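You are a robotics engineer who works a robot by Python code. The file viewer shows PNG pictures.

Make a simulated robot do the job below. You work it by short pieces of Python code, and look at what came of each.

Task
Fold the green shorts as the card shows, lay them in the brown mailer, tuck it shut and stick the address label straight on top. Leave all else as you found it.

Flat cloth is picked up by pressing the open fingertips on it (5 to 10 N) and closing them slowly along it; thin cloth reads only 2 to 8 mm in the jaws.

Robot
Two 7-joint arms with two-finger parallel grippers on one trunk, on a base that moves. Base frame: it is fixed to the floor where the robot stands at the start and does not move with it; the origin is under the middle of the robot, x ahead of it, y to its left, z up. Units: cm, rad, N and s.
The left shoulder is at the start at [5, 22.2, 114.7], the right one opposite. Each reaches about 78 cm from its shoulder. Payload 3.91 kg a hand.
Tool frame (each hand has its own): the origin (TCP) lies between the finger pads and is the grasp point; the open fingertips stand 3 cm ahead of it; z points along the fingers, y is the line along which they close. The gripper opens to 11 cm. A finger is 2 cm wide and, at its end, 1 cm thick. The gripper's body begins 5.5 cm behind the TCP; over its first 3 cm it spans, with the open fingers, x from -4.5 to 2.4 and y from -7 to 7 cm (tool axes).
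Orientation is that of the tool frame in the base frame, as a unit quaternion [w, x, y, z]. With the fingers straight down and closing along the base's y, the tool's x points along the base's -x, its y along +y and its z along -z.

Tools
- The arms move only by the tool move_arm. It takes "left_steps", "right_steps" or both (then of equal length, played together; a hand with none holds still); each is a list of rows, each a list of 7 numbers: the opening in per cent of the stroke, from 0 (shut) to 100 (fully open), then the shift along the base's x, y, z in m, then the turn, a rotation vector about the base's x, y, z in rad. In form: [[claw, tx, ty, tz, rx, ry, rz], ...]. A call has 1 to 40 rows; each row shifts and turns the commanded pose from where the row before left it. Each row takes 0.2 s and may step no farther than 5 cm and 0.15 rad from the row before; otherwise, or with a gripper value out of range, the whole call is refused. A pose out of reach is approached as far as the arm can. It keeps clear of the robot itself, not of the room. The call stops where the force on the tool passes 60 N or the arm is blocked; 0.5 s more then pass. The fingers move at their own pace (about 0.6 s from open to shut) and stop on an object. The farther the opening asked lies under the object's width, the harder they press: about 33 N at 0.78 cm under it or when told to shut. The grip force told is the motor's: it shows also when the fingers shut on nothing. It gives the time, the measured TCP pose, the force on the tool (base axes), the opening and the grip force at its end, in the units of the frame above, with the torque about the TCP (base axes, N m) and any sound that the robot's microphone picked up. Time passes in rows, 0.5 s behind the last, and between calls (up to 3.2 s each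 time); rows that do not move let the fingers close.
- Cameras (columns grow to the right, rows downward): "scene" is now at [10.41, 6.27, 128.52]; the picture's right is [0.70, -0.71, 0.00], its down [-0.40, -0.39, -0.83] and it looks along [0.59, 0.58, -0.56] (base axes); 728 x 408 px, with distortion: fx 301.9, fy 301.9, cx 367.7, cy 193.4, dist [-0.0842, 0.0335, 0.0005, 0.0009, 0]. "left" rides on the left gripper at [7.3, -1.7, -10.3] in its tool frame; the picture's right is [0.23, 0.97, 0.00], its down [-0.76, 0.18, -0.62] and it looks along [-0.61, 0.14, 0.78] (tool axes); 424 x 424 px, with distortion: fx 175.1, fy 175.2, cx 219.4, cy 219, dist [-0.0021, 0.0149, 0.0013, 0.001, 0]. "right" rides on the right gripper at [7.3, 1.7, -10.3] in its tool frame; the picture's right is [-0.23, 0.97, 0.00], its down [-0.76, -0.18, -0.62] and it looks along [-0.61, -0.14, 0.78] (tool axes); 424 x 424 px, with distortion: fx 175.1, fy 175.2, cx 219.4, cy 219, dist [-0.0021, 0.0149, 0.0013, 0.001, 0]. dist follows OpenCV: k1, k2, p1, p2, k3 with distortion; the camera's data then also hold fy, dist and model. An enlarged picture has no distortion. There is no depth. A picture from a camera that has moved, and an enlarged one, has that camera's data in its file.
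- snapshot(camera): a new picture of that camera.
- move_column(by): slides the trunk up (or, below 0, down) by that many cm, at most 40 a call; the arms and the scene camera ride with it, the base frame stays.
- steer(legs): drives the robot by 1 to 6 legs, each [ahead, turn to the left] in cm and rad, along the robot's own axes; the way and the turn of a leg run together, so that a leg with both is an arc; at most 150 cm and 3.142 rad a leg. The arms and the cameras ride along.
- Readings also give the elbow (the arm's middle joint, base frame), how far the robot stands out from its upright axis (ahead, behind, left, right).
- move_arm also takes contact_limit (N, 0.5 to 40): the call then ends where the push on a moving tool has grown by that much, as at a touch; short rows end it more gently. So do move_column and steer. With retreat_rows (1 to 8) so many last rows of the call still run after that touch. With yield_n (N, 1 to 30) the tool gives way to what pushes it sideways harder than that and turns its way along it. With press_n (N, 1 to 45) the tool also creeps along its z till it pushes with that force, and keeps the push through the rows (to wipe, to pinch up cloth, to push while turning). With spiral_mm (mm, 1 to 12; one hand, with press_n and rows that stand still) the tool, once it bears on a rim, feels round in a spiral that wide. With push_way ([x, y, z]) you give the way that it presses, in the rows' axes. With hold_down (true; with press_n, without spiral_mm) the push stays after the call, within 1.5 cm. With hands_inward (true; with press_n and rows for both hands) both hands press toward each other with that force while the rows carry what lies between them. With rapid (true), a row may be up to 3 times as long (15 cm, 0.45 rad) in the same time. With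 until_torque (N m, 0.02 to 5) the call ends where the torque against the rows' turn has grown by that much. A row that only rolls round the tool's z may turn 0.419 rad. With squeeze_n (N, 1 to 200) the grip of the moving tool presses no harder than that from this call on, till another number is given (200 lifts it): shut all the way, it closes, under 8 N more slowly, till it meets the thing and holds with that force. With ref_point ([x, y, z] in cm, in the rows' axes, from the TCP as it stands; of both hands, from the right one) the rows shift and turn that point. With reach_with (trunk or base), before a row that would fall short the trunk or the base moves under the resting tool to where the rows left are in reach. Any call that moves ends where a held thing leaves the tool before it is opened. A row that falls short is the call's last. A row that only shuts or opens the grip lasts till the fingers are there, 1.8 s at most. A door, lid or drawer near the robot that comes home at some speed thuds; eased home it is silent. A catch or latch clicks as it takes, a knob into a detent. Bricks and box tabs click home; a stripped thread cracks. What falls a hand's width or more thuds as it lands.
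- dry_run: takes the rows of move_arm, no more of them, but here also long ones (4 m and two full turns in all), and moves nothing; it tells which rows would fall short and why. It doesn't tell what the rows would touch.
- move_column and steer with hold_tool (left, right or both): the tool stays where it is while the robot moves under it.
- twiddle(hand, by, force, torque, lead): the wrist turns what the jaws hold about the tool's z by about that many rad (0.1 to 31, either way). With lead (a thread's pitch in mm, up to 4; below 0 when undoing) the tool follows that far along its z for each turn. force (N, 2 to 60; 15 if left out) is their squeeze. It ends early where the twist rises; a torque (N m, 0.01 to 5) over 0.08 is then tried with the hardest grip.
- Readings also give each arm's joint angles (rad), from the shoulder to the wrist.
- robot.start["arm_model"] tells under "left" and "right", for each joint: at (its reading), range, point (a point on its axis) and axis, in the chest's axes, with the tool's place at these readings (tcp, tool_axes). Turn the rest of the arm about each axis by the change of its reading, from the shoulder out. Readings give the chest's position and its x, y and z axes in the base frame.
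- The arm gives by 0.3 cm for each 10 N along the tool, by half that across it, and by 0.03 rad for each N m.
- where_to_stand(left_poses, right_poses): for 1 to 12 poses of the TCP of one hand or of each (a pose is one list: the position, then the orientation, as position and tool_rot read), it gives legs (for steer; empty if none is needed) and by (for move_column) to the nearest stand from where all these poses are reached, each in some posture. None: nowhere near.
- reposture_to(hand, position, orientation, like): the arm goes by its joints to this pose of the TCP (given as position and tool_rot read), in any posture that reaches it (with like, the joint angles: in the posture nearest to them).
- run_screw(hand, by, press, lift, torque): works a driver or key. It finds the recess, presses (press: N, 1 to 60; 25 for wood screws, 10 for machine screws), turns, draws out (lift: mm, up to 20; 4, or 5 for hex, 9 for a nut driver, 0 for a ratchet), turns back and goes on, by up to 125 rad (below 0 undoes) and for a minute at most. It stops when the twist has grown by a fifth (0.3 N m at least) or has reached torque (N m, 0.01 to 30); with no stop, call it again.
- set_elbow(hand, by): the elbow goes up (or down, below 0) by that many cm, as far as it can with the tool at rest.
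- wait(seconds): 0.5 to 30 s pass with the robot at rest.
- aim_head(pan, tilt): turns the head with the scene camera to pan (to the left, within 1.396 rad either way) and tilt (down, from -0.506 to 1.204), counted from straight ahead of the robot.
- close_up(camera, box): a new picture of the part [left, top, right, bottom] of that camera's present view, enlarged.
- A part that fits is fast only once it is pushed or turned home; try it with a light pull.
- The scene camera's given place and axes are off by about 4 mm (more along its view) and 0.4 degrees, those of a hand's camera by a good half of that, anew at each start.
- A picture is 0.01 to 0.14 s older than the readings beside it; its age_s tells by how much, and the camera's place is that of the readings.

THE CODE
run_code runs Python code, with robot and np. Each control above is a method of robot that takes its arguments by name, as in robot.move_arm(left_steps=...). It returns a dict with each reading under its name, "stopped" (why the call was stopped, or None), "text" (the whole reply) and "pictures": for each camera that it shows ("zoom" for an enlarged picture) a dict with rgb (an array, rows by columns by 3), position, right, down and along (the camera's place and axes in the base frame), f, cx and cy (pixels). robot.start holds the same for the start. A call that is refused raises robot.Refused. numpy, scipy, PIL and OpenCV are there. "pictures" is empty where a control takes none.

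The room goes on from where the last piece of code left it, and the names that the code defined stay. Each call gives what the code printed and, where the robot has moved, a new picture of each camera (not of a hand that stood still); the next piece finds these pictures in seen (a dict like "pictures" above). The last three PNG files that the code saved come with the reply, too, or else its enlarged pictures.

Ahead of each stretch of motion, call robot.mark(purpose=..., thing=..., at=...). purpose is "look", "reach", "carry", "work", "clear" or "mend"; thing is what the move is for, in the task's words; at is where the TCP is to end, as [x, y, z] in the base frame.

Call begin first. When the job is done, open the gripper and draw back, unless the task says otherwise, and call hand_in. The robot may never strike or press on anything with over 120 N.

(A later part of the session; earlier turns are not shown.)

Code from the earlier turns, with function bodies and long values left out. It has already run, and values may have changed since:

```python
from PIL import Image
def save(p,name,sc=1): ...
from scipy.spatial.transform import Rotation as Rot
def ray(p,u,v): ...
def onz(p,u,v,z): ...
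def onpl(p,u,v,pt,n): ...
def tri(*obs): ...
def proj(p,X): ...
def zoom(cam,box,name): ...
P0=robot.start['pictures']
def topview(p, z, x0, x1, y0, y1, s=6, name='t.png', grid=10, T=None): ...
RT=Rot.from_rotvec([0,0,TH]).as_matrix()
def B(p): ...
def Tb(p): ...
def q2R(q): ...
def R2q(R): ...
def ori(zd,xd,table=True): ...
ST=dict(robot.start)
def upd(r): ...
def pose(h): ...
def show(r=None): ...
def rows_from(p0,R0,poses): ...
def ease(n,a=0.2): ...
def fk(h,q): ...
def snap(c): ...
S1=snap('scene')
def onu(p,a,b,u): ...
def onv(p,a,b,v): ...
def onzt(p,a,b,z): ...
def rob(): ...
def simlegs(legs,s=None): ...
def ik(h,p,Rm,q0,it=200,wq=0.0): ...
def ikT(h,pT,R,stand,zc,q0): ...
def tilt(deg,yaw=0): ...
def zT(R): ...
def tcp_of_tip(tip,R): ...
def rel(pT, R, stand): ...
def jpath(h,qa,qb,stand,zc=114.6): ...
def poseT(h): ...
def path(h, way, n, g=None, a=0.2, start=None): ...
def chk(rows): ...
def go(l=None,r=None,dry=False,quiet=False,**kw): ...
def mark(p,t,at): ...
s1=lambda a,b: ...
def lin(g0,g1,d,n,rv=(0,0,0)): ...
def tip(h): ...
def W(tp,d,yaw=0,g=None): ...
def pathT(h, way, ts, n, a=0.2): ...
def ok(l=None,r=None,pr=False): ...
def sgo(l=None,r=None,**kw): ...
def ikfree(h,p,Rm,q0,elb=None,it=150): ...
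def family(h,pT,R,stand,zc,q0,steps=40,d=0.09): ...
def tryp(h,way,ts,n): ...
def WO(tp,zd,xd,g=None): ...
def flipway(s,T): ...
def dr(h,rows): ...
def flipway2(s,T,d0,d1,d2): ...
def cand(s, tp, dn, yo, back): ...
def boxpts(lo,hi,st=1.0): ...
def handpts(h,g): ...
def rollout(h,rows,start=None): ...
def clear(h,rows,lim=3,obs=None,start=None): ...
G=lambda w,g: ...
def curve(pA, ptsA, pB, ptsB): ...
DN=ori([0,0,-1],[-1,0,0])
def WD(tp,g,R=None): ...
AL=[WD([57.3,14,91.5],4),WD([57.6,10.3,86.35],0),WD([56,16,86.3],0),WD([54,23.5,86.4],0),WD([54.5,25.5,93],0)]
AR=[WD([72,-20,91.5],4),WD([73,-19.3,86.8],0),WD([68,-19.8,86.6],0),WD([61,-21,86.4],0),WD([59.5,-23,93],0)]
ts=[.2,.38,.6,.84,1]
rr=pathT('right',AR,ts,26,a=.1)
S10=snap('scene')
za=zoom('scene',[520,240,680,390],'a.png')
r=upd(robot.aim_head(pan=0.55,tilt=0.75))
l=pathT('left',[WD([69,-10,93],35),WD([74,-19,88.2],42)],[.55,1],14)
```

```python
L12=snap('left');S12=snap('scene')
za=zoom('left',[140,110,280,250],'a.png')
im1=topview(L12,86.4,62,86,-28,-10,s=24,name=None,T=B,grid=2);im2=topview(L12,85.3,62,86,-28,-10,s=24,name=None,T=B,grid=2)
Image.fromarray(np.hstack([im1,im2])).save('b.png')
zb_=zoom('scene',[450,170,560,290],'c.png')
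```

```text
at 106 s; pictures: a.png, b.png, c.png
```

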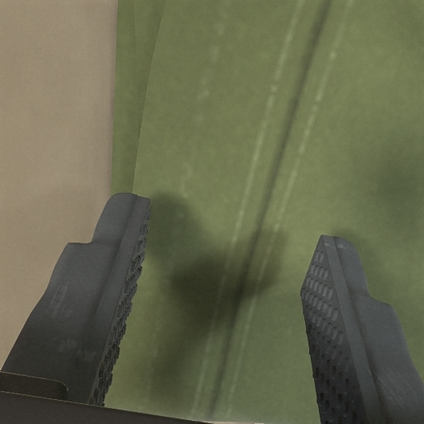

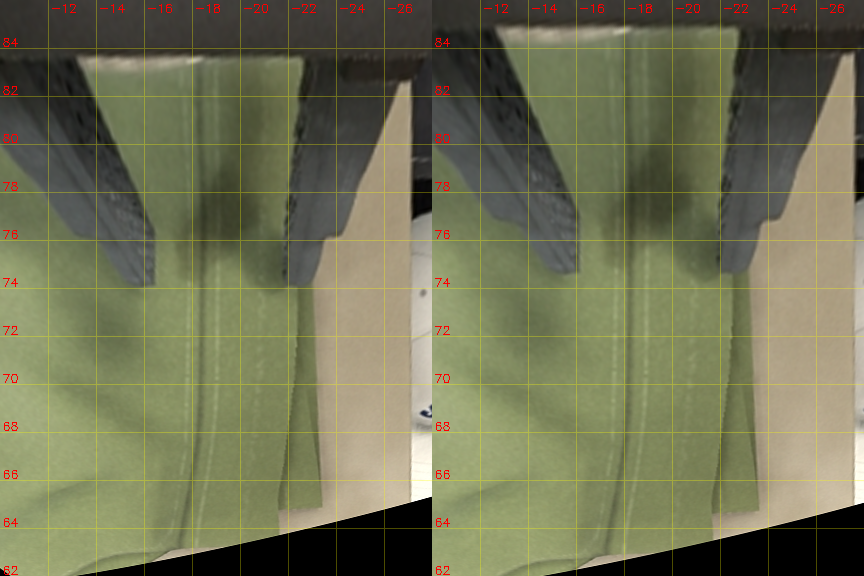

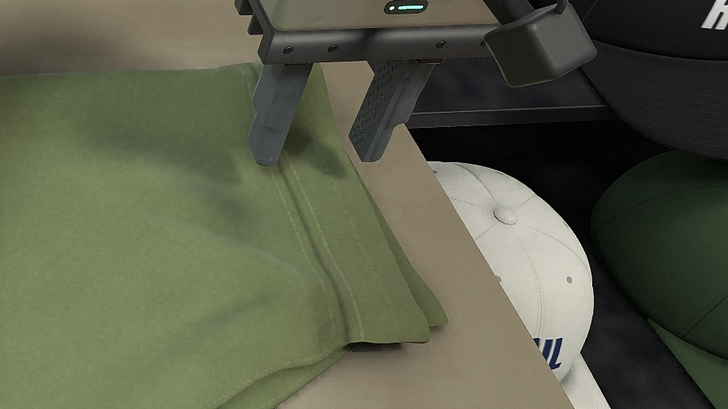

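```python
mark('work','green shorts (pinch waistband)',[74,-17,88.7])
go(lin(42,44,[0,0.4,-1.8],3)+lin(44,44,[0,0,0],5),None,press_n=8,push_way=[0,0,-1]);print(tip('left'))
f=Tb(ST['left_contact_force'])
if f[2]<6.5:
    go(lin(44,44,[0,0,0],4),None,press_n=8.5,push_way=[0,0,-1]);print(tip('left'))
go(lin(44,10,[0,1.7,0],10)+lin(5,0,[0,0,0],3),None,press_n=8,push_way=[0,0,-1]);print(tip('left'))
za=zoom('left',[140,110,280,250],'a.png');zb_=zoom('scene',[440,170,550,290],'b.png')
```

```text
stopped: None | t 107.5
left T [ 74.01 -18.57  88.68] z [ 0.  0. -1.] x [-1.  0.  0.] F [-0.21  0.45  3.  ] w 4.8 gf 0.0 elb [ 69.91   9.57 112.4 ] q [ 1.5   0.19 -1.71  1.08 -1.56  1.41 -1.65]
right T [ 36.35 -36.14  96.01] z [-0.  0. -1.] x [-0.82  0.57  0.  ] F [-0.42 -1.04 -1.  ] w 0.0 gf 25.4 elb [  8.14 -41.42 111.8 ] q [ 1.04  1.36 -0.99  2.25 -1.61  1.69 -2.29]
chest [ 26.77   7.66 114.78] robot [24.61, 12.99, -0.391] out [59.0, 29.0, 33.0, 58.0]
  > left joints allow a turn about the tool's z of: [1.222, -4.538]
  > stops so far: 2, the hardest at 60 N
[ 74.01 -18.57  85.68]
stopped: None | t 108.5
left T [ 74.01 -18.58  88.51] z [ 0. -0. -1.] x [-1.  0. -0.] F [-1.59 -0.28  6.8 ] w 4.8 gf 0.0 elb [ 69.91   9.57 112.3 ] q [ 1.5   0.19 -1.71  1.08 -1.57  1.4  -1.65]
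right T [ 36.32 -36.11  96.02] z [-0.  0. -1.] x [-0.82  0.57  0.  ] F [-0.42 -1.04 -1.1 ] w 0.0 gf 25.4 elb [  8.14 -41.42 111.8 ] q [ 1.04  1.36 -0.99  2.25 -1.61  1.69 -2.29]
chest [ 26.73   7.69 114.78] robot [24.61, 12.99, -0.391] out [59.0, 29.0, 33.0, 58.0]
  > left joints allow a turn about the tool's z of: [1.222, -4.538]
  > stops so far: 2, the hardest at 60 N
[ 74.01 -18.6   85.51]
stopped: None | t 111.6
left T [ 74.02 -16.97  88.85] z [ 0.   -0.01 -1.  ] x [-1.  0. -0.] F [ 1.65 -2.39  9.7 ] w 1.15 gf 32.3 elb [ 70.81  11.42 112.6 ] q [ 1.51  0.26 -1.71  1.18 -1.57  1.4  -1.62]
right T [ 36.32 -36.13  96.01] z [-0.  0. -1.] x [-0.82  0.57  0.  ] F [-0.6 -0.9 -1.1] w 0.0 gf 25.2 elb [  8.14 -41.42 111.8 ] q [ 1.04  1.36 -0.99  2.25 -1.61  1.69 -2.28]
chest [ 26.73   7.66 114.77] robot [24.61, 12.99, -0.391] out [58.0, 29.0, 35.0, 58.0]
  > left joints allow a turn about the tool's z of: [1.396, -4.538]
  > stops so far: 2, the hardest at 60 N
[ 74.03 -16.99  85.85]
at 112 s; pictures: scene, left, a.png, b.png
```

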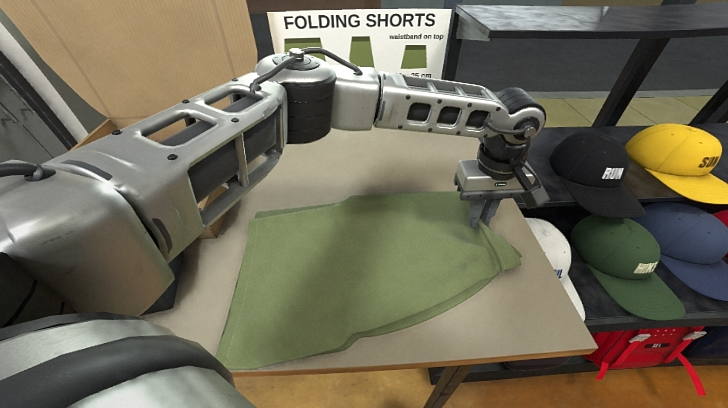

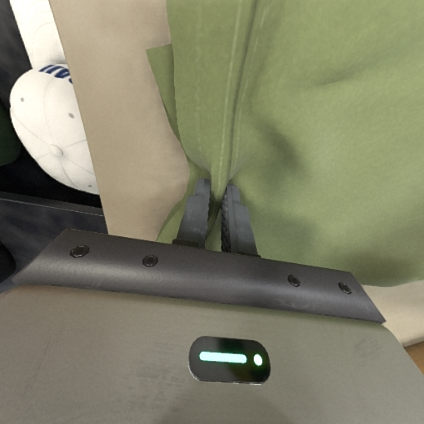

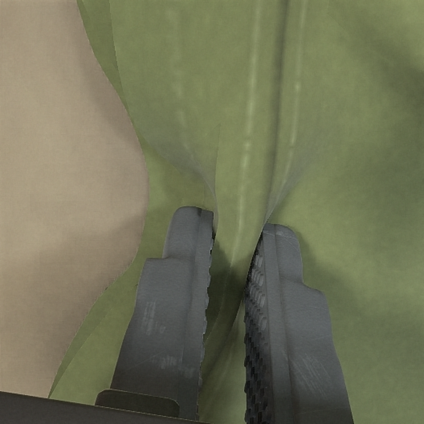

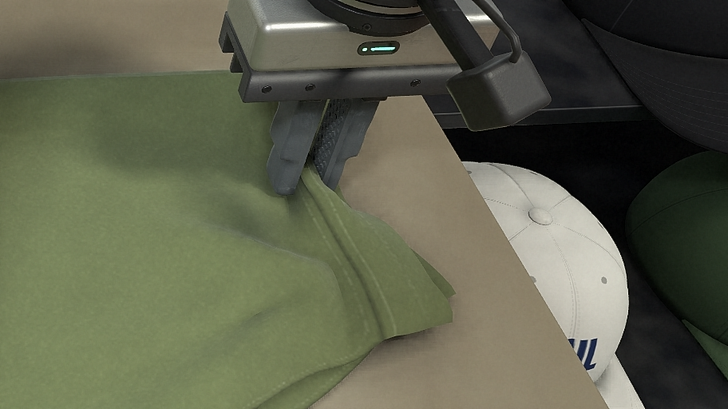

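```python
def RV(deg):  # fingers leaning toward -v, camera toward robot
    a=np.radians(deg);return ori([0,-np.sin(a),-np.cos(a)],[-1,0,0])
AL=[WD([74,-14,90.5],0,RV(8)),WD([74,-7,97.5],0,RV(30)),WD([74,0.5,100.5],0,RV(55)),WD([74,6,100],0,RV(75))]
l=pathT('left',AL,[.2,.52,.8,1],16);print(chk(l),clear('left',l,3))
mark('work','green shorts (fold in half)',AL[-1][0])
sgo(l);print(tip('left'))
zoom('scene',[200,100,540,390],'a.png');
```

```text
(np.float64(2.5), np.float64(0.126)) {('finger', 'table'): (1.5, 1)}
stopped: None | t 115.6
left T [ 74.03   9.08 100.3 ] z [-0.   -0.96 -0.27] x [-1.  0.  0.] F [ 0.75  0.15 -2.6 ] w 1.08 gf 29.7 elb [ 56.29  49.68 109.9 ] q [ 2.19  1.83 -2.43  2.11 -0.54  0.61 -2.99]
right T [ 36.36 -36.14  96.02] z [-0.  0. -1.] x [-0.82  0.57  0.  ] F [-0.43 -0.11 -0.9 ] w 0.0 gf 25.5 elb [  8.26 -41.35 111.6 ] q [ 1.01  1.36 -0.96  2.25 -1.61  1.69 -2.29]
chest [ 26.78   7.65 114.84] robot [24.61, 12.99, -0.391] out [41.0, 29.0, 58.0, 58.0]
  > left joints allow a turn about the tool's z of: [0.175, -6.283]
  > stops so far: 2, the hardest at 60 N
[74.02  6.19 99.49]
at 116 s; pictures: scene, left, a.png
```

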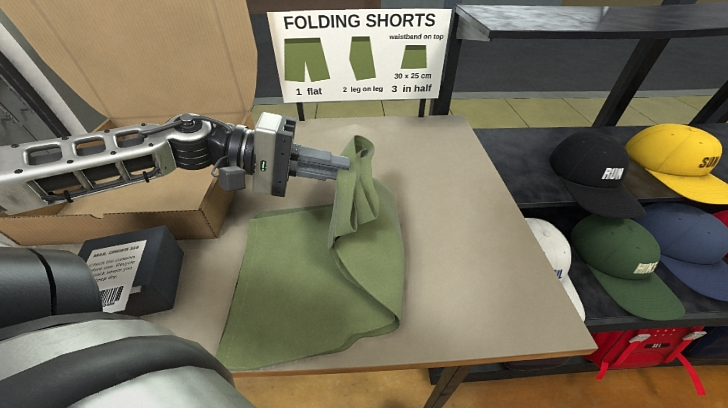

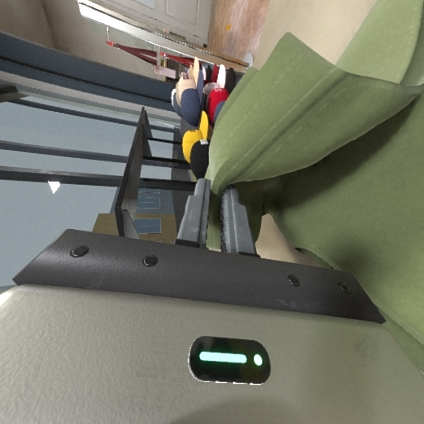

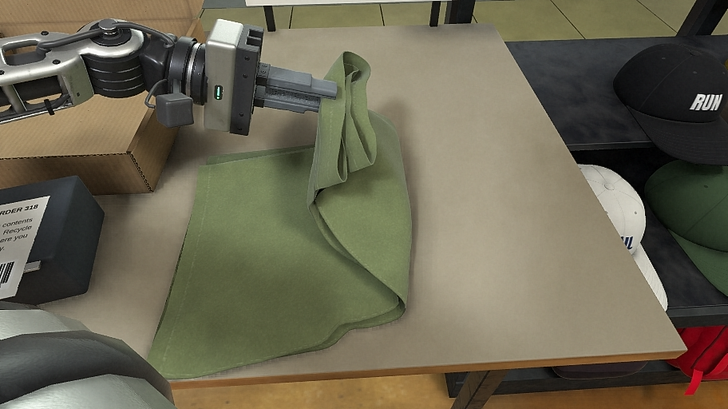

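```python
AL=[WD([74,12,97],0,RV(62)),WD([74,17,91.5],0,RV(42))]
l=pathT('left',AL,[.5,1],10);c=clear('left',l,3);print(chk(l),c)
assert all(v[0]>1 for v in c.values())
mark('work','green shorts (fold in half)',AL[-1][0])
sgo(l);print(tip('left'))
S13=snap('scene');topview(S13,86.3,45,95,-15,35,s=13,name='a.png',T=B,grid=5);zoom('scene',[200,150,440,390],'b.png');
```

```text
(np.float64(1.55), np.float64(0.081)) {('body', 'wallR'): (2.9, 10), ('body', 'wallF'): (2.9, 10)}
stopped: None | t 118.2
left T [74.04 18.96 93.74] z [ 0.   -0.67 -0.74] x [-1. -0. -0.] F [ 1.82 -0.07  0.1 ] w 1.08 gf 29.9 elb [ 53.05  51.27 111.7 ] q [ 1.84  1.92 -2.02  2.11 -1.16  0.95 -2.54]
right T [ 36.36 -36.13  96.02] z [-0.  0. -1.] x [-0.82  0.57  0.  ] F [-0.51  0.   -0.8 ] w 0.0 gf 26.0 elb [  8.26 -41.35 111.6 ] q [ 1.01  1.36 -0.96  2.25 -1.61  1.7  -2.29]
chest [ 26.78   7.66 114.78] robot [24.61, 12.99, -0.391] out [38.0, 29.0, 57.0, 58.0]
  > left joints allow a turn about the tool's z of: [0.524, -5.76]
  > stops so far: 2, the hardest at 60 N
[74.05 16.94 91.51]
at 119 s; pictures: scene, left, a.png, b.png
```

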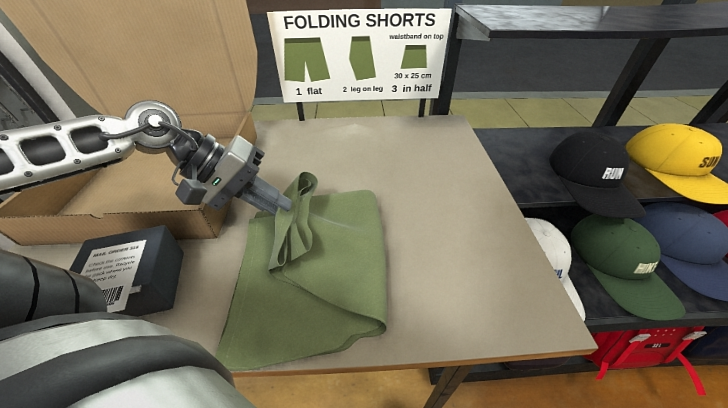

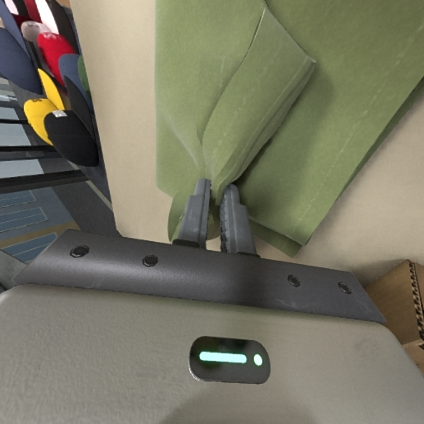

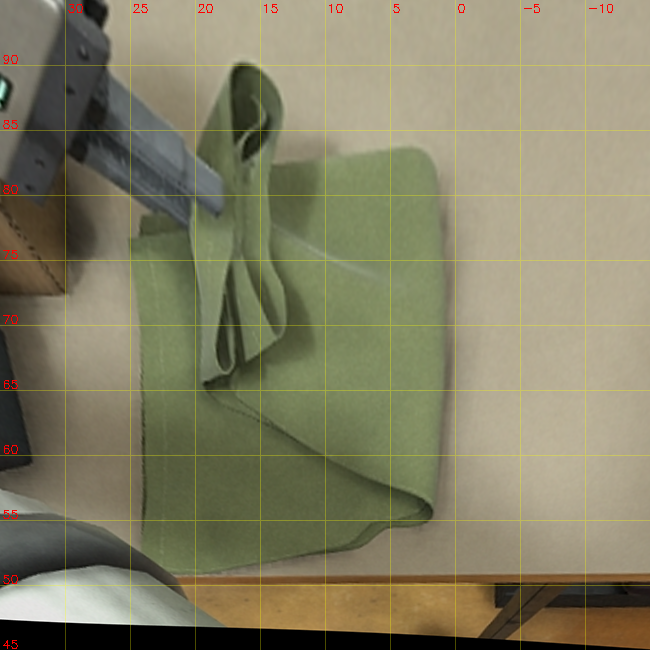

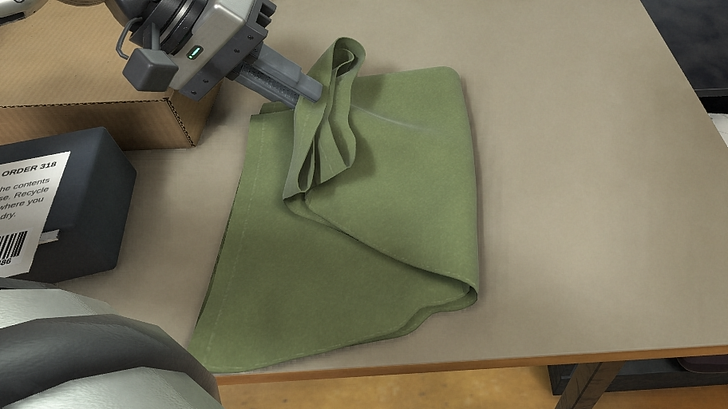

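```python
Rr=RV(33);yd=np.array([0,-np.cos(np.radians(33)),np.sin(np.radians(33))])
t0=np.array([74,17.9,88.6])
AL=[WD(t0,0,Rr),WD(t0+yd*2.3+[0,0.3,0],55,Rr)]
l=pathT('left',AL[:1],[1],4)+lin(10,55,yd*2.3+[0,0.3,0],5);c=clear('left',l,3);print(chk(l),c)
assert all(v[0]>0.8 for v in c.values())
mark('work','green shorts (fold in half)',AL[-1][0])
sgo(l);print(tip('left'))
S13=snap('scene');zoom('scene',[200,150,440,390],'b.png');
```

```text
(np.float64(0.76), np.float64(0.045)) {('body', 'wallR'): (2.0, 4), ('body', 'wallF'): (2.0, 4), ('finger', 'table'): (2.8, 9)}
stopped: None | t 120.7
left T [73.96 17.88 92.39] z [-0.   -0.55 -0.84] x [-1. -0.  0.] F [-0.59  0.12  0.7 ] w 6.08 gf 0.1 elb [ 55.89  50.27 112.9 ] q [ 1.77  1.81 -1.98  2.14 -1.33  0.97 -2.34]
right T [ 36.35 -36.14  96.01] z [-0.  0. -1.] x [-0.82  0.57  0.  ] F [-0.41 -0.02 -0.6 ] w 0.0 gf 25.4 elb [  8.26 -41.35 111.6 ] q [ 1.01  1.36 -0.96  2.25 -1.61  1.7  -2.29]
chest [ 26.78   7.65 114.78] robot [24.61, 12.99, -0.391] out [38.0, 29.0, 58.0, 58.0]
  > left joints allow a turn about the tool's z of: [0.698, -5.236]
  > stops so far: 2, the hardest at 60 N
[73.96 16.24 89.88]
at 121 s; pictures: scene, left, b.png
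```

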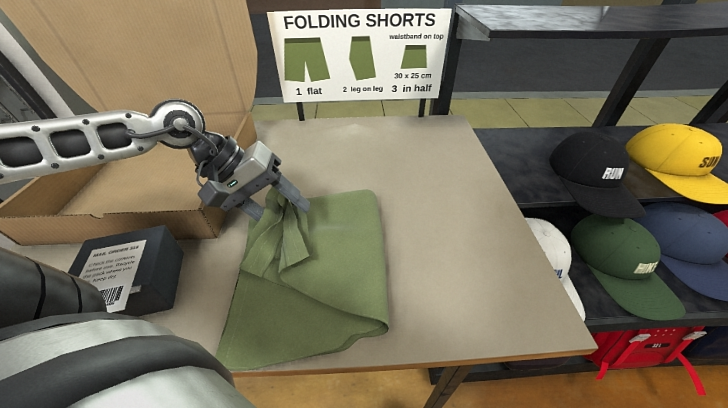

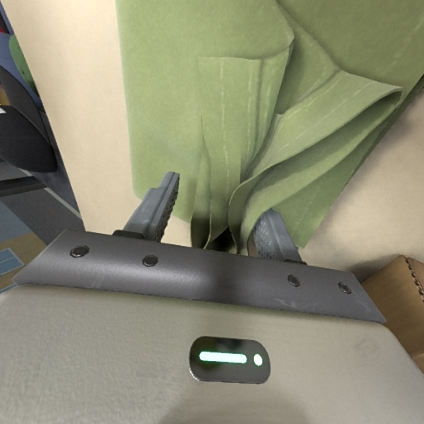

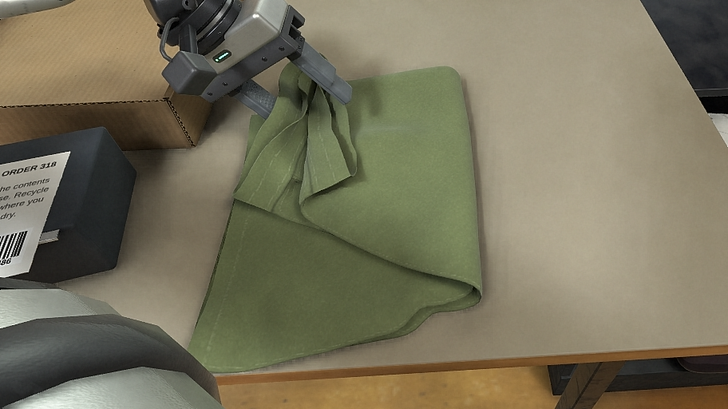

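```python
L13=snap('left');zb_=robot.close_up(camera='scene',box=[200,150,440,390])['pictures']['zoom']
for nm,a,b in [('flap corner',(198,57),(357,175)),('crease end',(283,60),(312,193)),('lower corner',(403,88),(235,197))]:
    X,e=tri((L13,*a),(zb_,*b));print(nm,Tb(X),e)
print('edge');curve(L13,[(197,90),(196,130),(194,170),(192,210),(192,240)],zb_,[(357,175),(356,150),(352,130),(348,110),(340,90),(325,70)])
zoom('left',[120,20,420,320],'a.png');
```

```text
flap corner [65.86 11.9  89.3 ] [0.13, 0.13]
crease end [65.11 16.64 87.27] [0.32, 0.32]
lower corner [65.11 23.49 87.48] [0.03, 0.03]
edge
   [67.7  12.18 89.48] 0.0
   [70.25 12.7  89.63] 0.0
   [73.26 13.42 90.06] 0.01
   [75.96 15.   91.65] 0.01
   [77.94 16.09 92.14] 0.49
at 121 s; pictures: a.png
```

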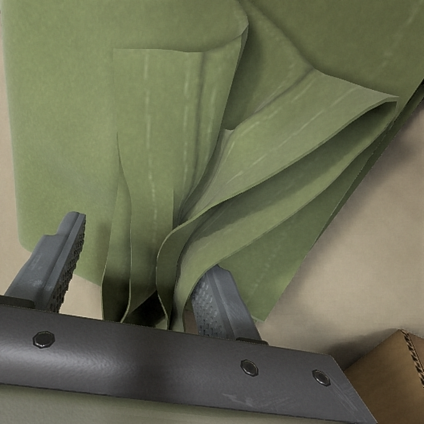

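```python
AL=[WD([73,15.6,89.6],90,RV(12)),WD([72,15.8,88.2],95,RV(-2)),WD([71.5,21,88.0],68,RV(-3)),WD([71,25.3,88.0],36,RV(-3)),WD([70,25.5,96],36,RV(0))]
l=pathT('left',AL,[.17,.32,.56,.8,1],22,a=.1);c=clear('left',l,3);print(chk(l),c)
assert all(v[0]>0.8 for v in c.values())
mark('work','green shorts (lay the waistband flat)',AL[-1][0])
sgo(l);print(tip('left'))
S14=snap('scene');topview(S14,86.5,45,95,-15,35,s=13,name='a.png',T=B,grid=5);zoom('scene',[200,150,440,390],'b.png');
```

```text
(np.float64(2.44), np.float64(0.106)) {('finger', 'table'): (2.8, 1), ('finger', 'wallR'): (2.5, 17), ('finger', 'wallF'): (2.5, 17)}
stopped: None | t 126.3
left T [69.98 25.57 98.98] z [-0. -0. -1.] x [-1.  0.  0.] F [ 1.04 -0.42  1.3 ] w 4.0 gf 0.1 elb [ 55.81  50.29 113.  ] q [ 1.87  1.82 -1.7   2.33 -1.51  1.74 -2.02]
right T [ 36.36 -36.13  96.01] z [-0.  0. -1.] x [-0.82  0.57  0.  ] F [-0.41 -0.02 -0.5 ] w 0.0 gf 25.6 elb [  8.26 -41.35 111.6 ] q [ 1.01  1.36 -0.96  2.25 -1.61  1.7  -2.29]
chest [ 26.77   7.65 114.77] robot [24.61, 12.99, -0.391] out [38.0, 29.0, 58.0, 58.0]
  > left joints allow a turn about the tool's z of: [0.873, -4.887]
  > stops so far: 2, the hardest at 60 N
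[69.98 25.56 95.98]
at 126 s; pictures: scene, left, a.png, b.png
```

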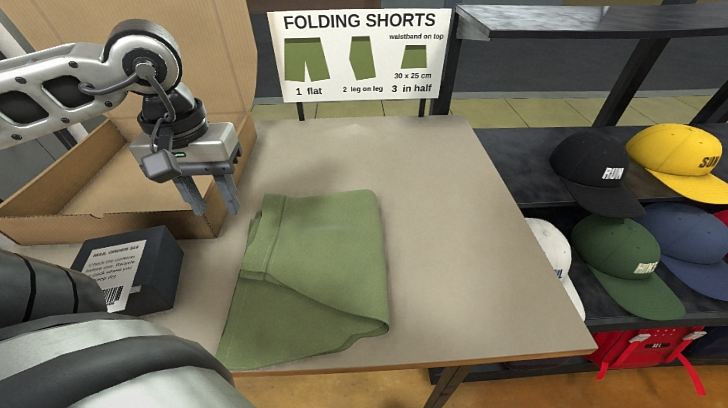

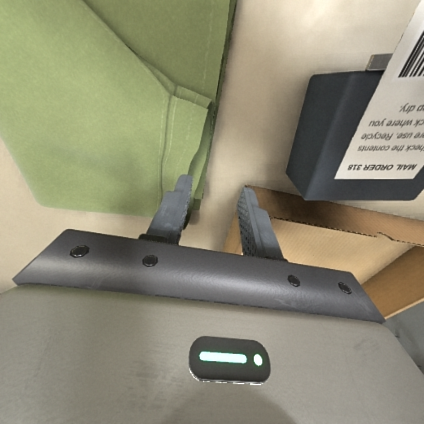

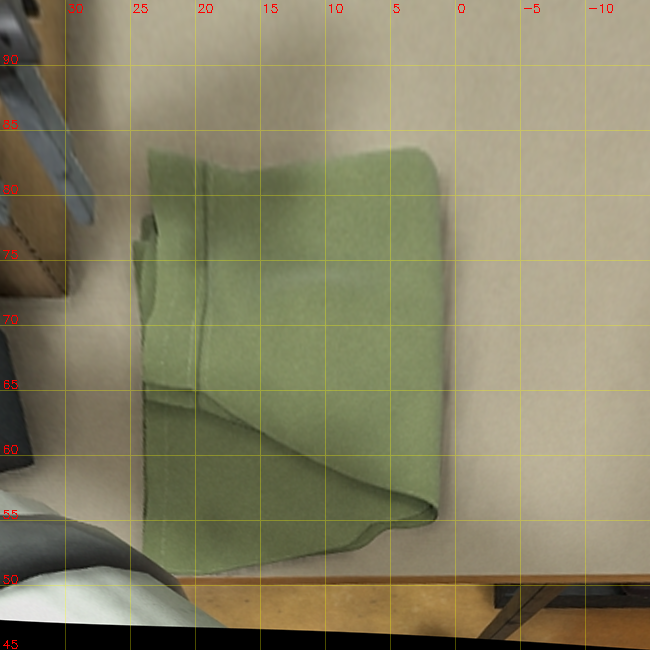

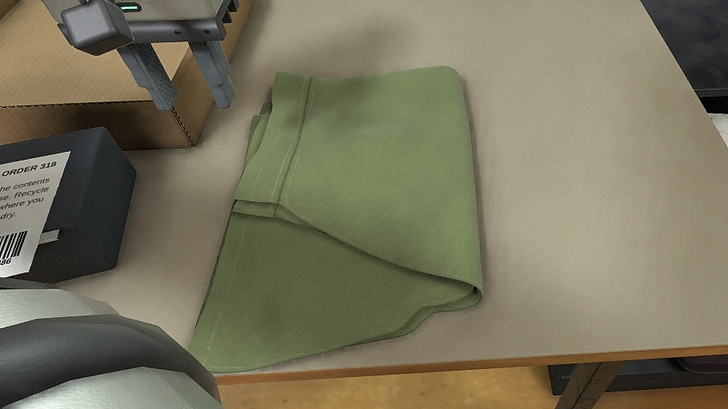

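```python
S0=P0['scene']
print('cabinet foot',onzt(S0,172,272,0),onzt(S0,258,214,0),'| counter edge',[(Tb(X),e) for X,e in [tri((S0,150,97),(S1,133,140))]],onzt(S0,40,140,90),onzt(S0,215,90,90))
print('L0 floor edge',onzt(P0['left'],372,215,0),onzt(P0['left'],420,150,0))
def tiltX(deg,sx):  # camera toward sx*u, fingers leaning toward sx*u
    a=np.radians(deg);return ori([sx*np.sin(a),0,-np.cos(a)],[sx*np.cos(a),0,np.sin(a)])
RLn,RRf=tiltX(22,1),tiltX(22,-1)
def cloud(h,p,R,g): 
    M=RT.T@R.as_matrix();return np.vstack([P@M.T+p for P in handpts(h,g).values()])
from scipy.spatial import cKDTree
def hgap(pl,Rl,gl,pr,Rr,gr): return round(float(cKDTree(cloud('left',pl,Rl,gl)).query(cloud('right',pr,Rr,gr))[0].min()),1)
wl=WD([61.5,6.2,86.3],60,RLn);wr=WD([78,6.2,86.3],60,RRf)
print('gap',hgap(*wl,*wr))
st=(26.5,7.7,0.55)
print(ikT('left',wl[0],wl[1],st,114.7,[1.6,.6,-1.6,1.8,-1.5,1.4,0])[:2],ikT('right',wr[0],wr[1],st,114.7,[1.5,.6,-1.5,1.6,-1.5,1.6,-1.5])[:2])
p,R=poseT('left');print(ikT('left',p,R,st,114.7,[1.6,.6,-1.6,1.3,-1.5,1.5,-2.3])[:2])
```

```text
cabinet foot [ 45.68 157.33   0.  ] [109.04 157.86   0.  ] | counter edge [(array([  8.05,  -5.09, 130.93]), [0.24, 0.24])] [ 27.34 144.95  90.  ] [ 96.05 148.23  90.  ]
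L0 floor edge [111.94 160.63   0.  ] [ 55.73 159.9    0.  ]
gap 4.9
(array([ 1.44, -0.31, -1.76,  1.69, -2.1 ,  1.41,  1.52]), 0.0) (array([ 1.35,  0.92, -1.5 ,  1.42, -1.36,  1.64, -2.09]), 0.0)
(array([ 1.66, -0.05, -1.58,  1.17, -1.48,  1.59, -2.48]), 0.0)
at 126 s; pictures: none, as the robot has not moved
```

```python
mark('reach','folded shorts',wl[0])
r=upd(robot.steer(legs=[[0,0.88]],hold_tool='left'));show(r);print(rob())
r=upd(robot.aim_head(pan=0.0,tilt=0.75))
pl,Rl=poseT('left');pr_,Rr=poseT('right')
def RZ(d): return Rot.from_rotvec([0,0,np.radians(d)])
AL=[WD([65,20,95],48,RZ(80)*DN),WD([61.5,10,92],58,RZ(-25)*tiltX(14,1)),WD([61.5,6.2,89],60,RLn)]
AR=[WD([74,-8,94],30,RZ(8)*tiltX(10,-1)),WD([78,2,91.5],56,tiltX(20,-1)),WD([78,6.2,89],60,RRf)]
ts=[.42,.8,1]
l=pathT('left',AL,ts,28,a=.12);rr=pathT('right',AR,ts,28,a=.12);print(chk(l),chk(rr),clear('left',l,3),clear('right',rr,3))
print([hgap(*a,*b) for a,b in zip(rollout('left',l),rollout('right',rr))][::3]);ok(l,rr,pr=True)
```

```text
stopped: None | t 134.1
left T [69.98 25.5  98.96] z [ 0.   -0.01 -1.  ] x [-1.  0. -0.] F [-0.2   0.04  1.4 ] w 4.0 gf 0.1 elb [ 50.01  46.49 119.5 ] q [ 1.75  0.36 -1.71  1.54 -1.4   1.5  -2.27]
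right T [ 66.65 -12.84  96.  ] z [-0.01 -0.   -1.  ] x [-0.96 -0.27  0.01] F [0.22 1.08 1.1 ] w 0.0 gf 25.7 elb [ 52.8  -37.84 111.5 ] q [ 1.01  1.35 -0.95  2.24 -1.61  1.7  -2.28]
chest [ 26.78   7.64 114.79] robot [24.84, 13.31, 0.491] out [51.0, 29.0, 37.0, 58.0]
  > stops so far: 2, the hardest at 60 N
(np.float64(27.029353753797096), np.float64(7.9746934519199275), 0.28600000000000003)
(np.float64(1.26), np.float64(0.137)) (np.float64(1.31), np.float64(0.023)) {} {}
[23.8, 21.9, 17.9, 13.3, 10.1, 7.6, 3.9, 2.9, 3.7, 4.9]
[(np.float64(1.26), np.float64(0.137)), (np.float64(1.31), np.float64(0.023))] every row is in reach
at 135 s; pictures: scene, right
```

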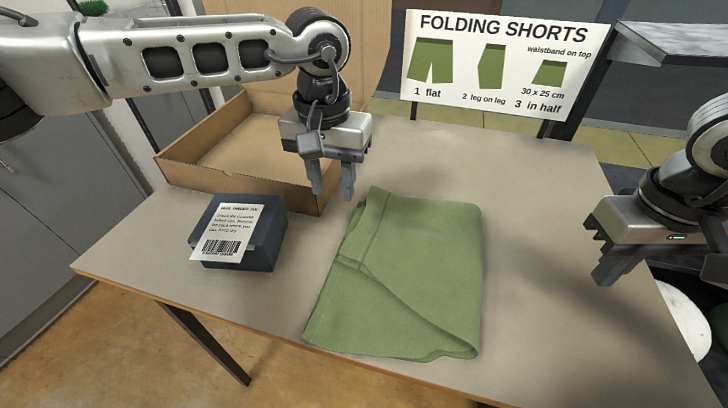

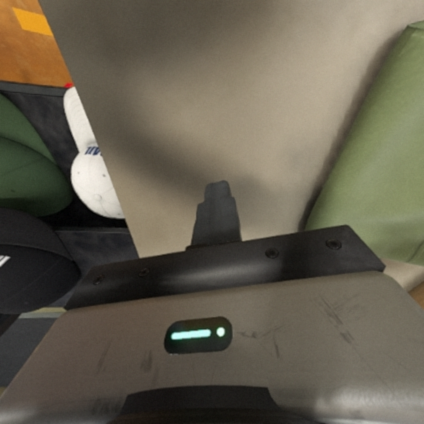

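```python
S15=snap('scene');topview(S15,86.5,45,95,-15,35,s=13,name='a.png',T=B,grid=5)
AL=[WD([63,20,95],48,RZ(85)*DN),WD([60,10.5,92],58,RZ(-22)*tiltX(20,1)),WD([61.5,6.2,89],60,RLn)]
AR=[WD([74,-9,94],30,RZ(8)*tiltX(12,-1)),WD([79,0,91.5],56,tiltX(22,-1)),WD([78,6.2,89],60,RRf)]
l=pathT('left',AL,ts,28,a=.12);rr=pathT('right',AR,ts,28,a=.12);print(chk(l),chk(rr),clear('left',l,3),clear('right',rr,3))
gp=[hgap(*a,*b) for a,b in zip(rollout('left',l),rollout('right',rr))];print(min(gp));assert min(gp)>4
mark('reach','folded shorts',AL[-1][0])
sgo(l,rr);print(tip('left'),tip('right'))
```

```text
(np.float64(1.17), np.float64(0.138)) (np.float64(1.35), np.float64(0.023)) {} {}
4.9
stopped: None | t 141.5
left T [60.34  6.21 91.8 ] z [ 0.37  0.   -0.93] x [0.93 0.   0.37] F [0.3  0.45 0.7 ] w 6.63 gf 0.0 elb [ 54.81  33.24 119.3 ] q [ 1.74 -0.12 -1.87  1.9  -1.9   1.29  1.82]
right T [79.17  6.2  91.82] z [-0.37  0.   -0.93] x [-0.93  0.    0.37] F [-0.44 -0.62  1.4 ] w 6.6 gf 0.0 elb [ 67.05 -15.47 110.  ] q [ 1.38  0.45 -1.41  1.09 -1.45  1.79 -2.2 ]
chest [ 26.78   7.65 114.86] robot [24.84, 13.31, 0.491] out [62.0, 29.0, 29.0, 40.0]
  > left joints allow a turn about the tool's z of: [4.887, -1.745]
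  > right joints allow a turn about the tool's z of: [5.236, -0.698]
  > stops so far: 2, the hardest at 60 N
[61.45  6.22 89.01] [78.06  6.21 89.03]
at 141 s; pictures: scene, right, left, a.png
```

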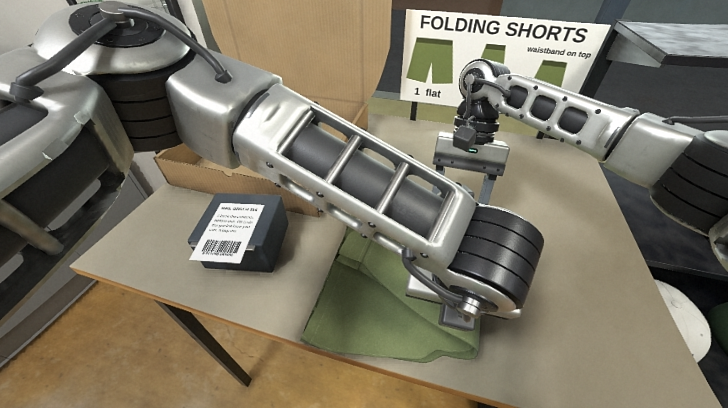

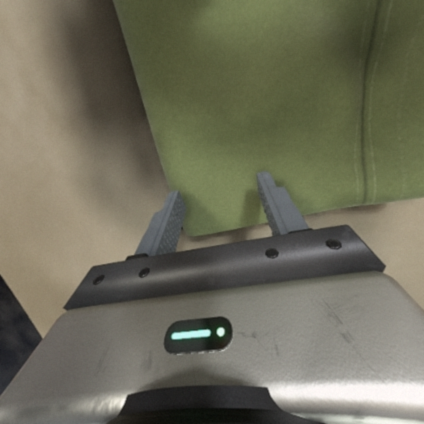

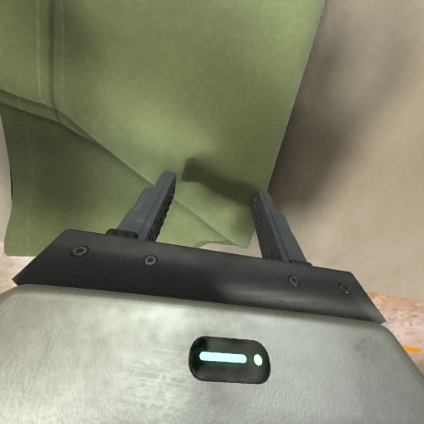

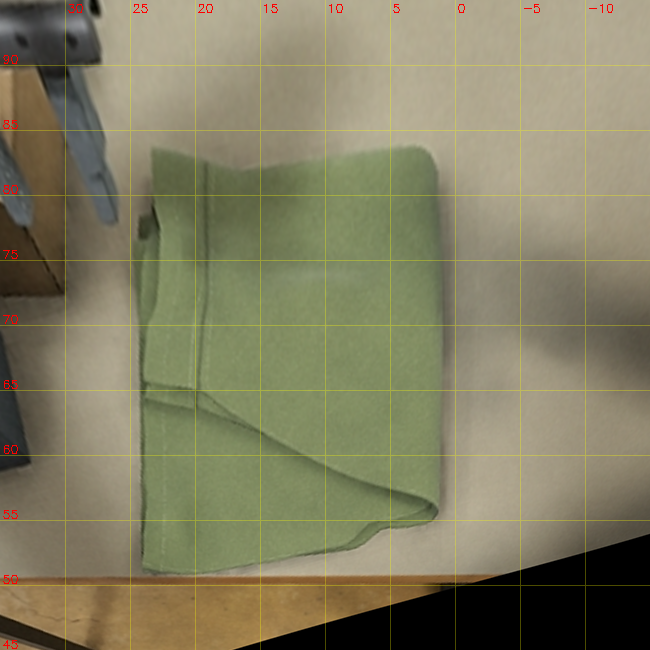

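```python
mark('work','folded shorts (pinch at the fold)',[61,6.5,89])
go(lin(60,60,[0.6,0.3,-2.2],3)+lin(60,60,[0,0,0],6),lin(60,60,[0.4,0.3,-2.2],3)+lin(60,60,[0,0,0],6),press_n=9,push_way=[0,0,-1]);print(tip('left'),tip('right'))
need={h:Tb(ST[h+'_contact_force'])[2]<6 for h in('left','right')}
if any(need.values()):
    s=lin(60,60,[0,0,0],4)
    go(s if need['left'] else None,s if need['right'] else None,press_n=9,push_way=[0,0,-1]);print(tip('left'),tip('right'))
```

```text
stopped: None | t 143.8
left T [60.91  6.47 89.02] z [ 0.38 -0.   -0.92] x [0.92 0.   0.38] F [ 0.27 -0.67  7.3 ] w 6.54 gf 0.6 elb [ 55.01  33.2  117.5 ] q [ 1.69 -0.12 -1.93  1.87 -1.98  1.25  1.84]
right T [79.53  6.54 89.07] z [-0.37  0.   -0.93] x [-0.93  0.    0.37] F [-1.08  0.22  4.9 ] w 6.6 gf 0.1 elb [ 66.87 -14.41 108.9 ] q [ 1.34  0.41 -1.42  1.02 -1.48  1.75 -2.24]
chest [ 26.7    7.66 114.87] robot [24.84, 13.31, 0.491] out [63.0, 29.0, 29.0, 39.0]
  > left joints allow a turn about the tool's z of: [4.887, -1.92]
  > right joints allow a turn about the tool's z of: [5.236, -0.698]
  > stops so far: 2, the hardest at 60 N
[62.05  6.46 86.25] [78.41  6.55 86.28]
stopped: None | t 144.9
left T [60.9   6.47 89.02] z [ 0.38 -0.   -0.92] x [0.92 0.   0.38] F [ 0.37 -0.69  7.  ] w 6.54 gf 0.3 elb [ 55.01  33.2  117.5 ] q [ 1.69 -0.12 -1.93  1.87 -1.98  1.25  1.84]
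right T [79.5   6.54 88.99] z [-0.37  0.   -0.93] x [-0.93  0.    0.37] F [0.   0.51 8.5 ] w 6.57 gf 0.1 elb [ 66.87 -14.41 108.8 ] q [ 1.34  0.41 -1.43  1.02 -1.48  1.75 -2.24]
chest [ 26.68   7.66 114.87] robot [24.84, 13.31, 0.491] out [63.0, 29.0, 29.0, 39.0]
  > right joints allow a turn about the tool's z of: [5.236, -0.698]
  > stops so far: 2, the hardest at 60 N
[62.05  6.46 86.25] [78.39  6.55 86.2 ]
at 145 s; pictures: scene, right, left
```

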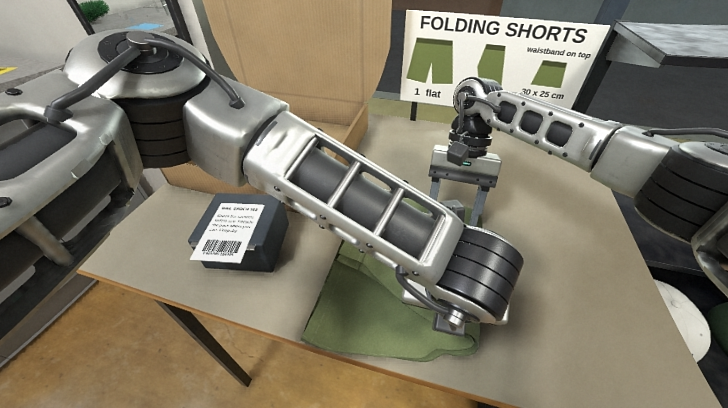

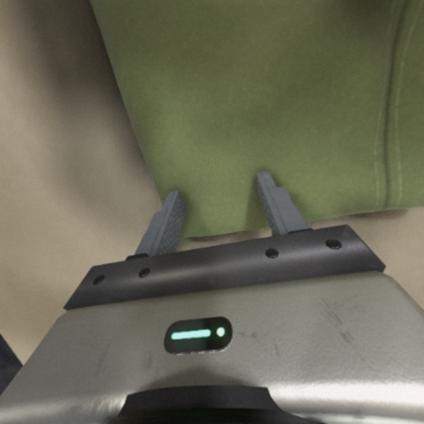

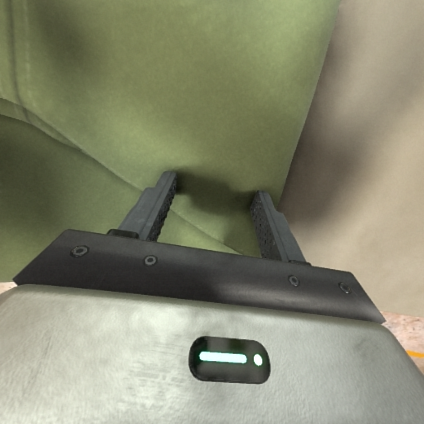

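```python
rows=lin(60,17,[0,2.2,0],12)+lin(10,0,[0,0,0],3)
sgo(rows,[list(x) for x in rows],press_n=8,push_way=[0,0,-1]);print(tip('left'),tip('right'))
```

```text
stopped: None | t 148.5
left T [60.95  8.54 89.03] z [ 0.38  0.   -0.92] x [ 0.92 -0.    0.38] F [ 0.11 -1.45  9.5 ] w 0.87 gf 32.8 elb [ 54.69  35.1  117.8 ] q [ 1.7  -0.06 -1.95  1.92 -2.    1.25  1.83]
right T [79.5   8.65 89.16] z [-0.38  0.   -0.93] x [-0.93  0.    0.38] F [-2.01 -1.32  7.1 ] w 1.24 gf 31.3 elb [ 67.  -12.3 108.9] q [ 1.35  0.34 -1.43  0.95 -1.48  1.75 -2.24]
chest [ 26.67   7.63 114.87] robot [24.83, 13.31, 0.491] out [63.0, 29.0, 29.0, 37.0]
  > left joints allow a turn about the tool's z of: [4.712, -1.92]
  > right joints allow a turn about the tool's z of: [5.236, -0.698]
  > stops so far: 2, the hardest at 60 N
[62.1   8.54 86.26] [78.37  8.65 86.38]
at 148 s; pictures: scene, right, left
```

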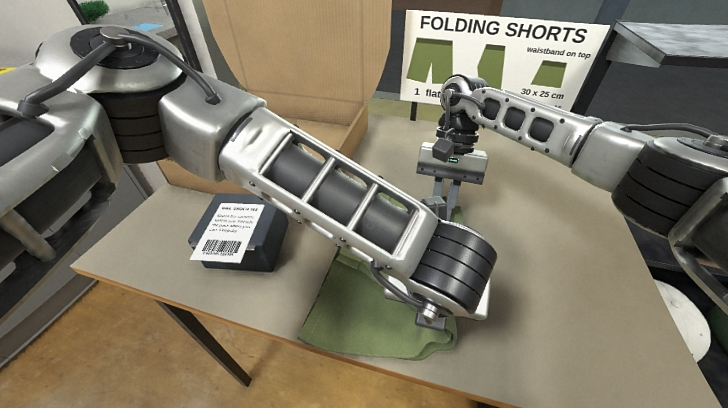

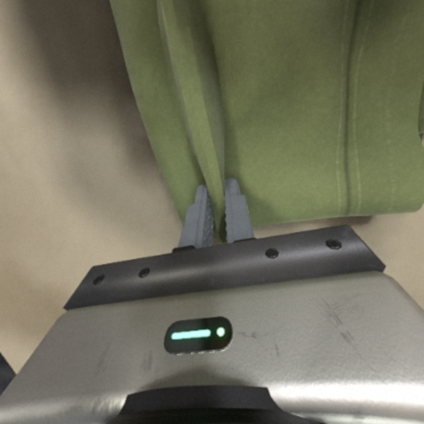

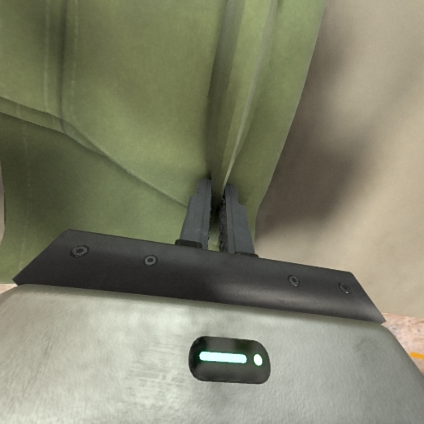

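```python
rows=lin(10,58,[0,-2.4,0.25],7)+lin(58,76,[0,-1.2,2.8],4)
mark('mend','folded shorts (grip round the fold)',[61,4.9,92])
sgo(rows,[list(x) for x in rows]);print(tip('left'),tip('right'))
L16=snap('left');R16=snap('right')
Image.fromarray(np.hstack([topview(L16,86.2,48,90,-6,28,s=13,name=None,T=B,grid=5),topview(R16,86.2,48,90,-6,28,s=13,name=None,T=B,grid=5)])).save('a.png')
```

```text
stopped: None | t 151.2
left T [60.94  5.12 91.81] z [ 0.37  0.   -0.93] x [0.93 0.   0.37] F [-1.47  2.76 -0.3 ] w 8.37 gf 0.1 elb [ 54.94  32.39 118.6 ] q [ 1.72 -0.15 -1.85  1.85 -1.9   1.31  1.8 ]
right T [79.54  5.1  91.94] z [-0.37  0.   -0.93] x [-0.93  0.    0.37] F [-0.19  0.55  0.4 ] w 8.4 gf 0.0 elb [ 66.93 -16.06 110.1 ] q [ 1.38  0.47 -1.41  1.09 -1.45  1.8  -2.22]
chest [ 26.78   7.65 114.86] robot [24.84, 13.31, 0.491] out [62.0, 29.0, 29.0, 41.0]
  > left joints allow a turn about the tool's z of: [4.887, -1.745]
  > right joints allow a turn about the tool's z of: [5.236, -0.698]
  > stops so far: 2, the hardest at 60 N
[62.05  5.13 89.02] [78.42  5.11 89.16]
at 151 s; pictures: scene, right, left, a.png
```

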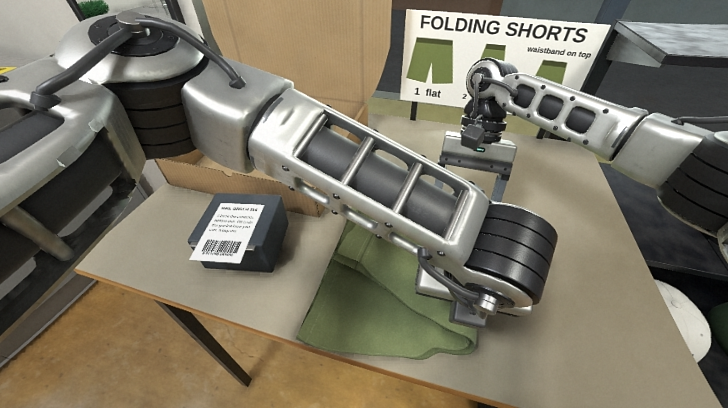

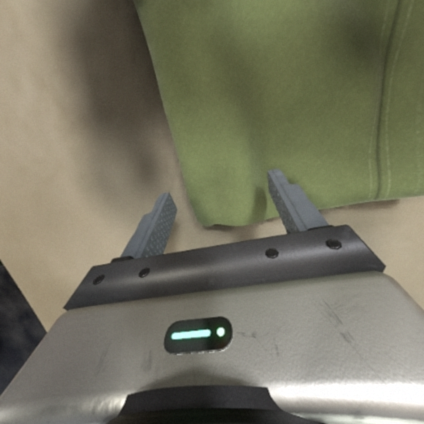

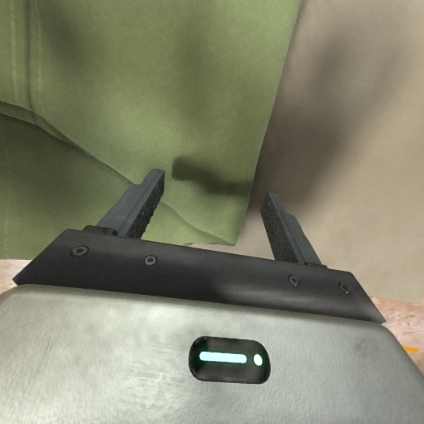

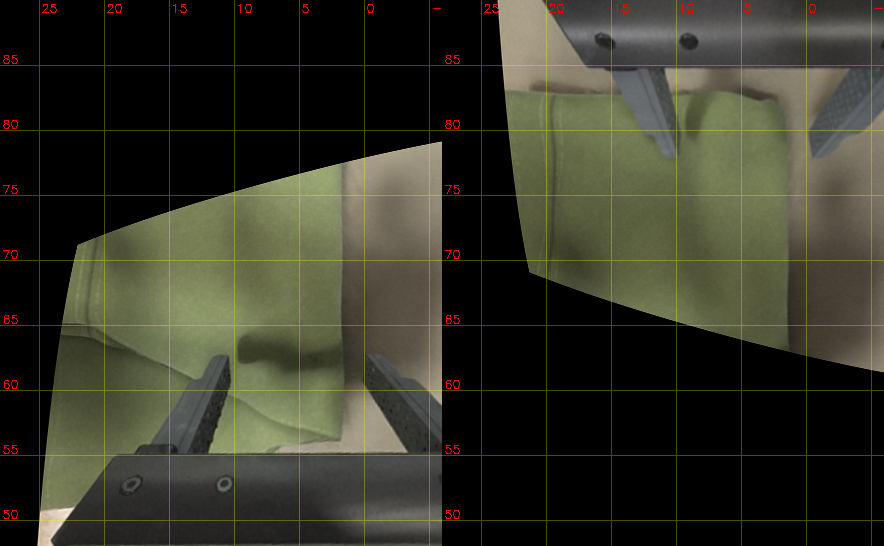

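```python
def leanR(R,d): return Rot.from_rotvec(B([np.radians(d),0,0]))*R
def plow(u,R,w,d,zin,vin=8.0):
    a=np.radians(d);y=np.array([0,np.cos(a),np.sin(a)]);Rl=leanR(R,d)
    return WD(np.array([u,vin,zin])-y*w/2,w/0.11,Rl)
print(zT(leanR(RLn,7)))
l=pathT('left',[plow(62.05,RLn,7.4,7,86.7)],[1],5);rr=pathT('right',[plow(78.4,RRf,7.4,7,86.7)],[1],5)
s=lin(l[-1][0],l[-1][0],[0,0,0],5)
sgo(l+s,rr+s,press_n=8,push_way=[0,0,-1]);print(tip('left'),tip('right'))
need={h:Tb(ST[h+'_contact_force'])[2]<5.5 for h in('left','right')}
if any(need.values()):
    go(s[:4] if need['left'] else None,s[:4] if need['right'] else None,press_n=8,push_way=[0,0,-1]);print(tip('left'),tip('right'))
```

```text
[ 0.37  0.11 -0.92]
stopped: None | t 153.5
left T [60.91  4.13 88.68] z [ 0.38  0.11 -0.92] x [ 0.92 -0.05  0.38] F [0.72 4.96 7.4 ] w 7.5 gf 0.0 elb [ 55.07  28.59 117.1 ] q [ 1.68 -0.28 -1.93  1.73 -1.91  1.36  1.79]
right T [79.44  4.05 88.65] z [-0.37  0.11 -0.92] x [-0.93 -0.05  0.37] F [-0.58  0.63  5.3 ] w 7.28 gf 0.2 elb [ 66.13 -18.45 108.1 ] q [ 1.3   0.55 -1.37  1.14 -1.44  1.68 -2.3 ]
chest [ 26.72   7.69 114.87] robot [24.84, 13.31, 0.491] out [61.0, 29.0, 29.0, 43.0]
  > left joints allow a turn about the tool's z of: [4.712, -1.745]
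  > right joints allow a turn about the tool's z of: [5.236, -0.698]
  > stops so far: 2, the hardest at 60 N
[62.05  4.47 85.93] [78.33  4.38 85.88]
stopped: None | t 154.7
left T [60.9   4.13 88.68] z [ 0.38  0.12 -0.92] x [ 0.92 -0.05  0.38] F [1.  4.8 7.5] w 7.53 gf 0.0 elb [ 55.07  28.59 117.1 ] q [ 1.68 -0.28 -1.93  1.73 -1.91  1.36  1.79]
right T [79.44  4.05 88.64] z [-0.37  0.11 -0.92] x [-0.93 -0.04  0.37] F [-1.09  1.66  7.8 ] w 7.28 gf 0.1 elb [ 66.13 -18.45 108.1 ] q [ 1.3   0.55 -1.38  1.13 -1.44  1.68 -2.3 ]
chest [ 26.7    7.71 114.87] robot [24.84, 13.31, 0.491] out [61.0, 29.0, 29.0, 43.0]
  > right joints allow a turn about the tool's z of: [5.411, -0.698]
  > stops so far: 2, the hardest at 60 N
[62.04  4.48 85.93] [78.33  4.38 85.87]
at 155 s; pictures: scene, right, left
```

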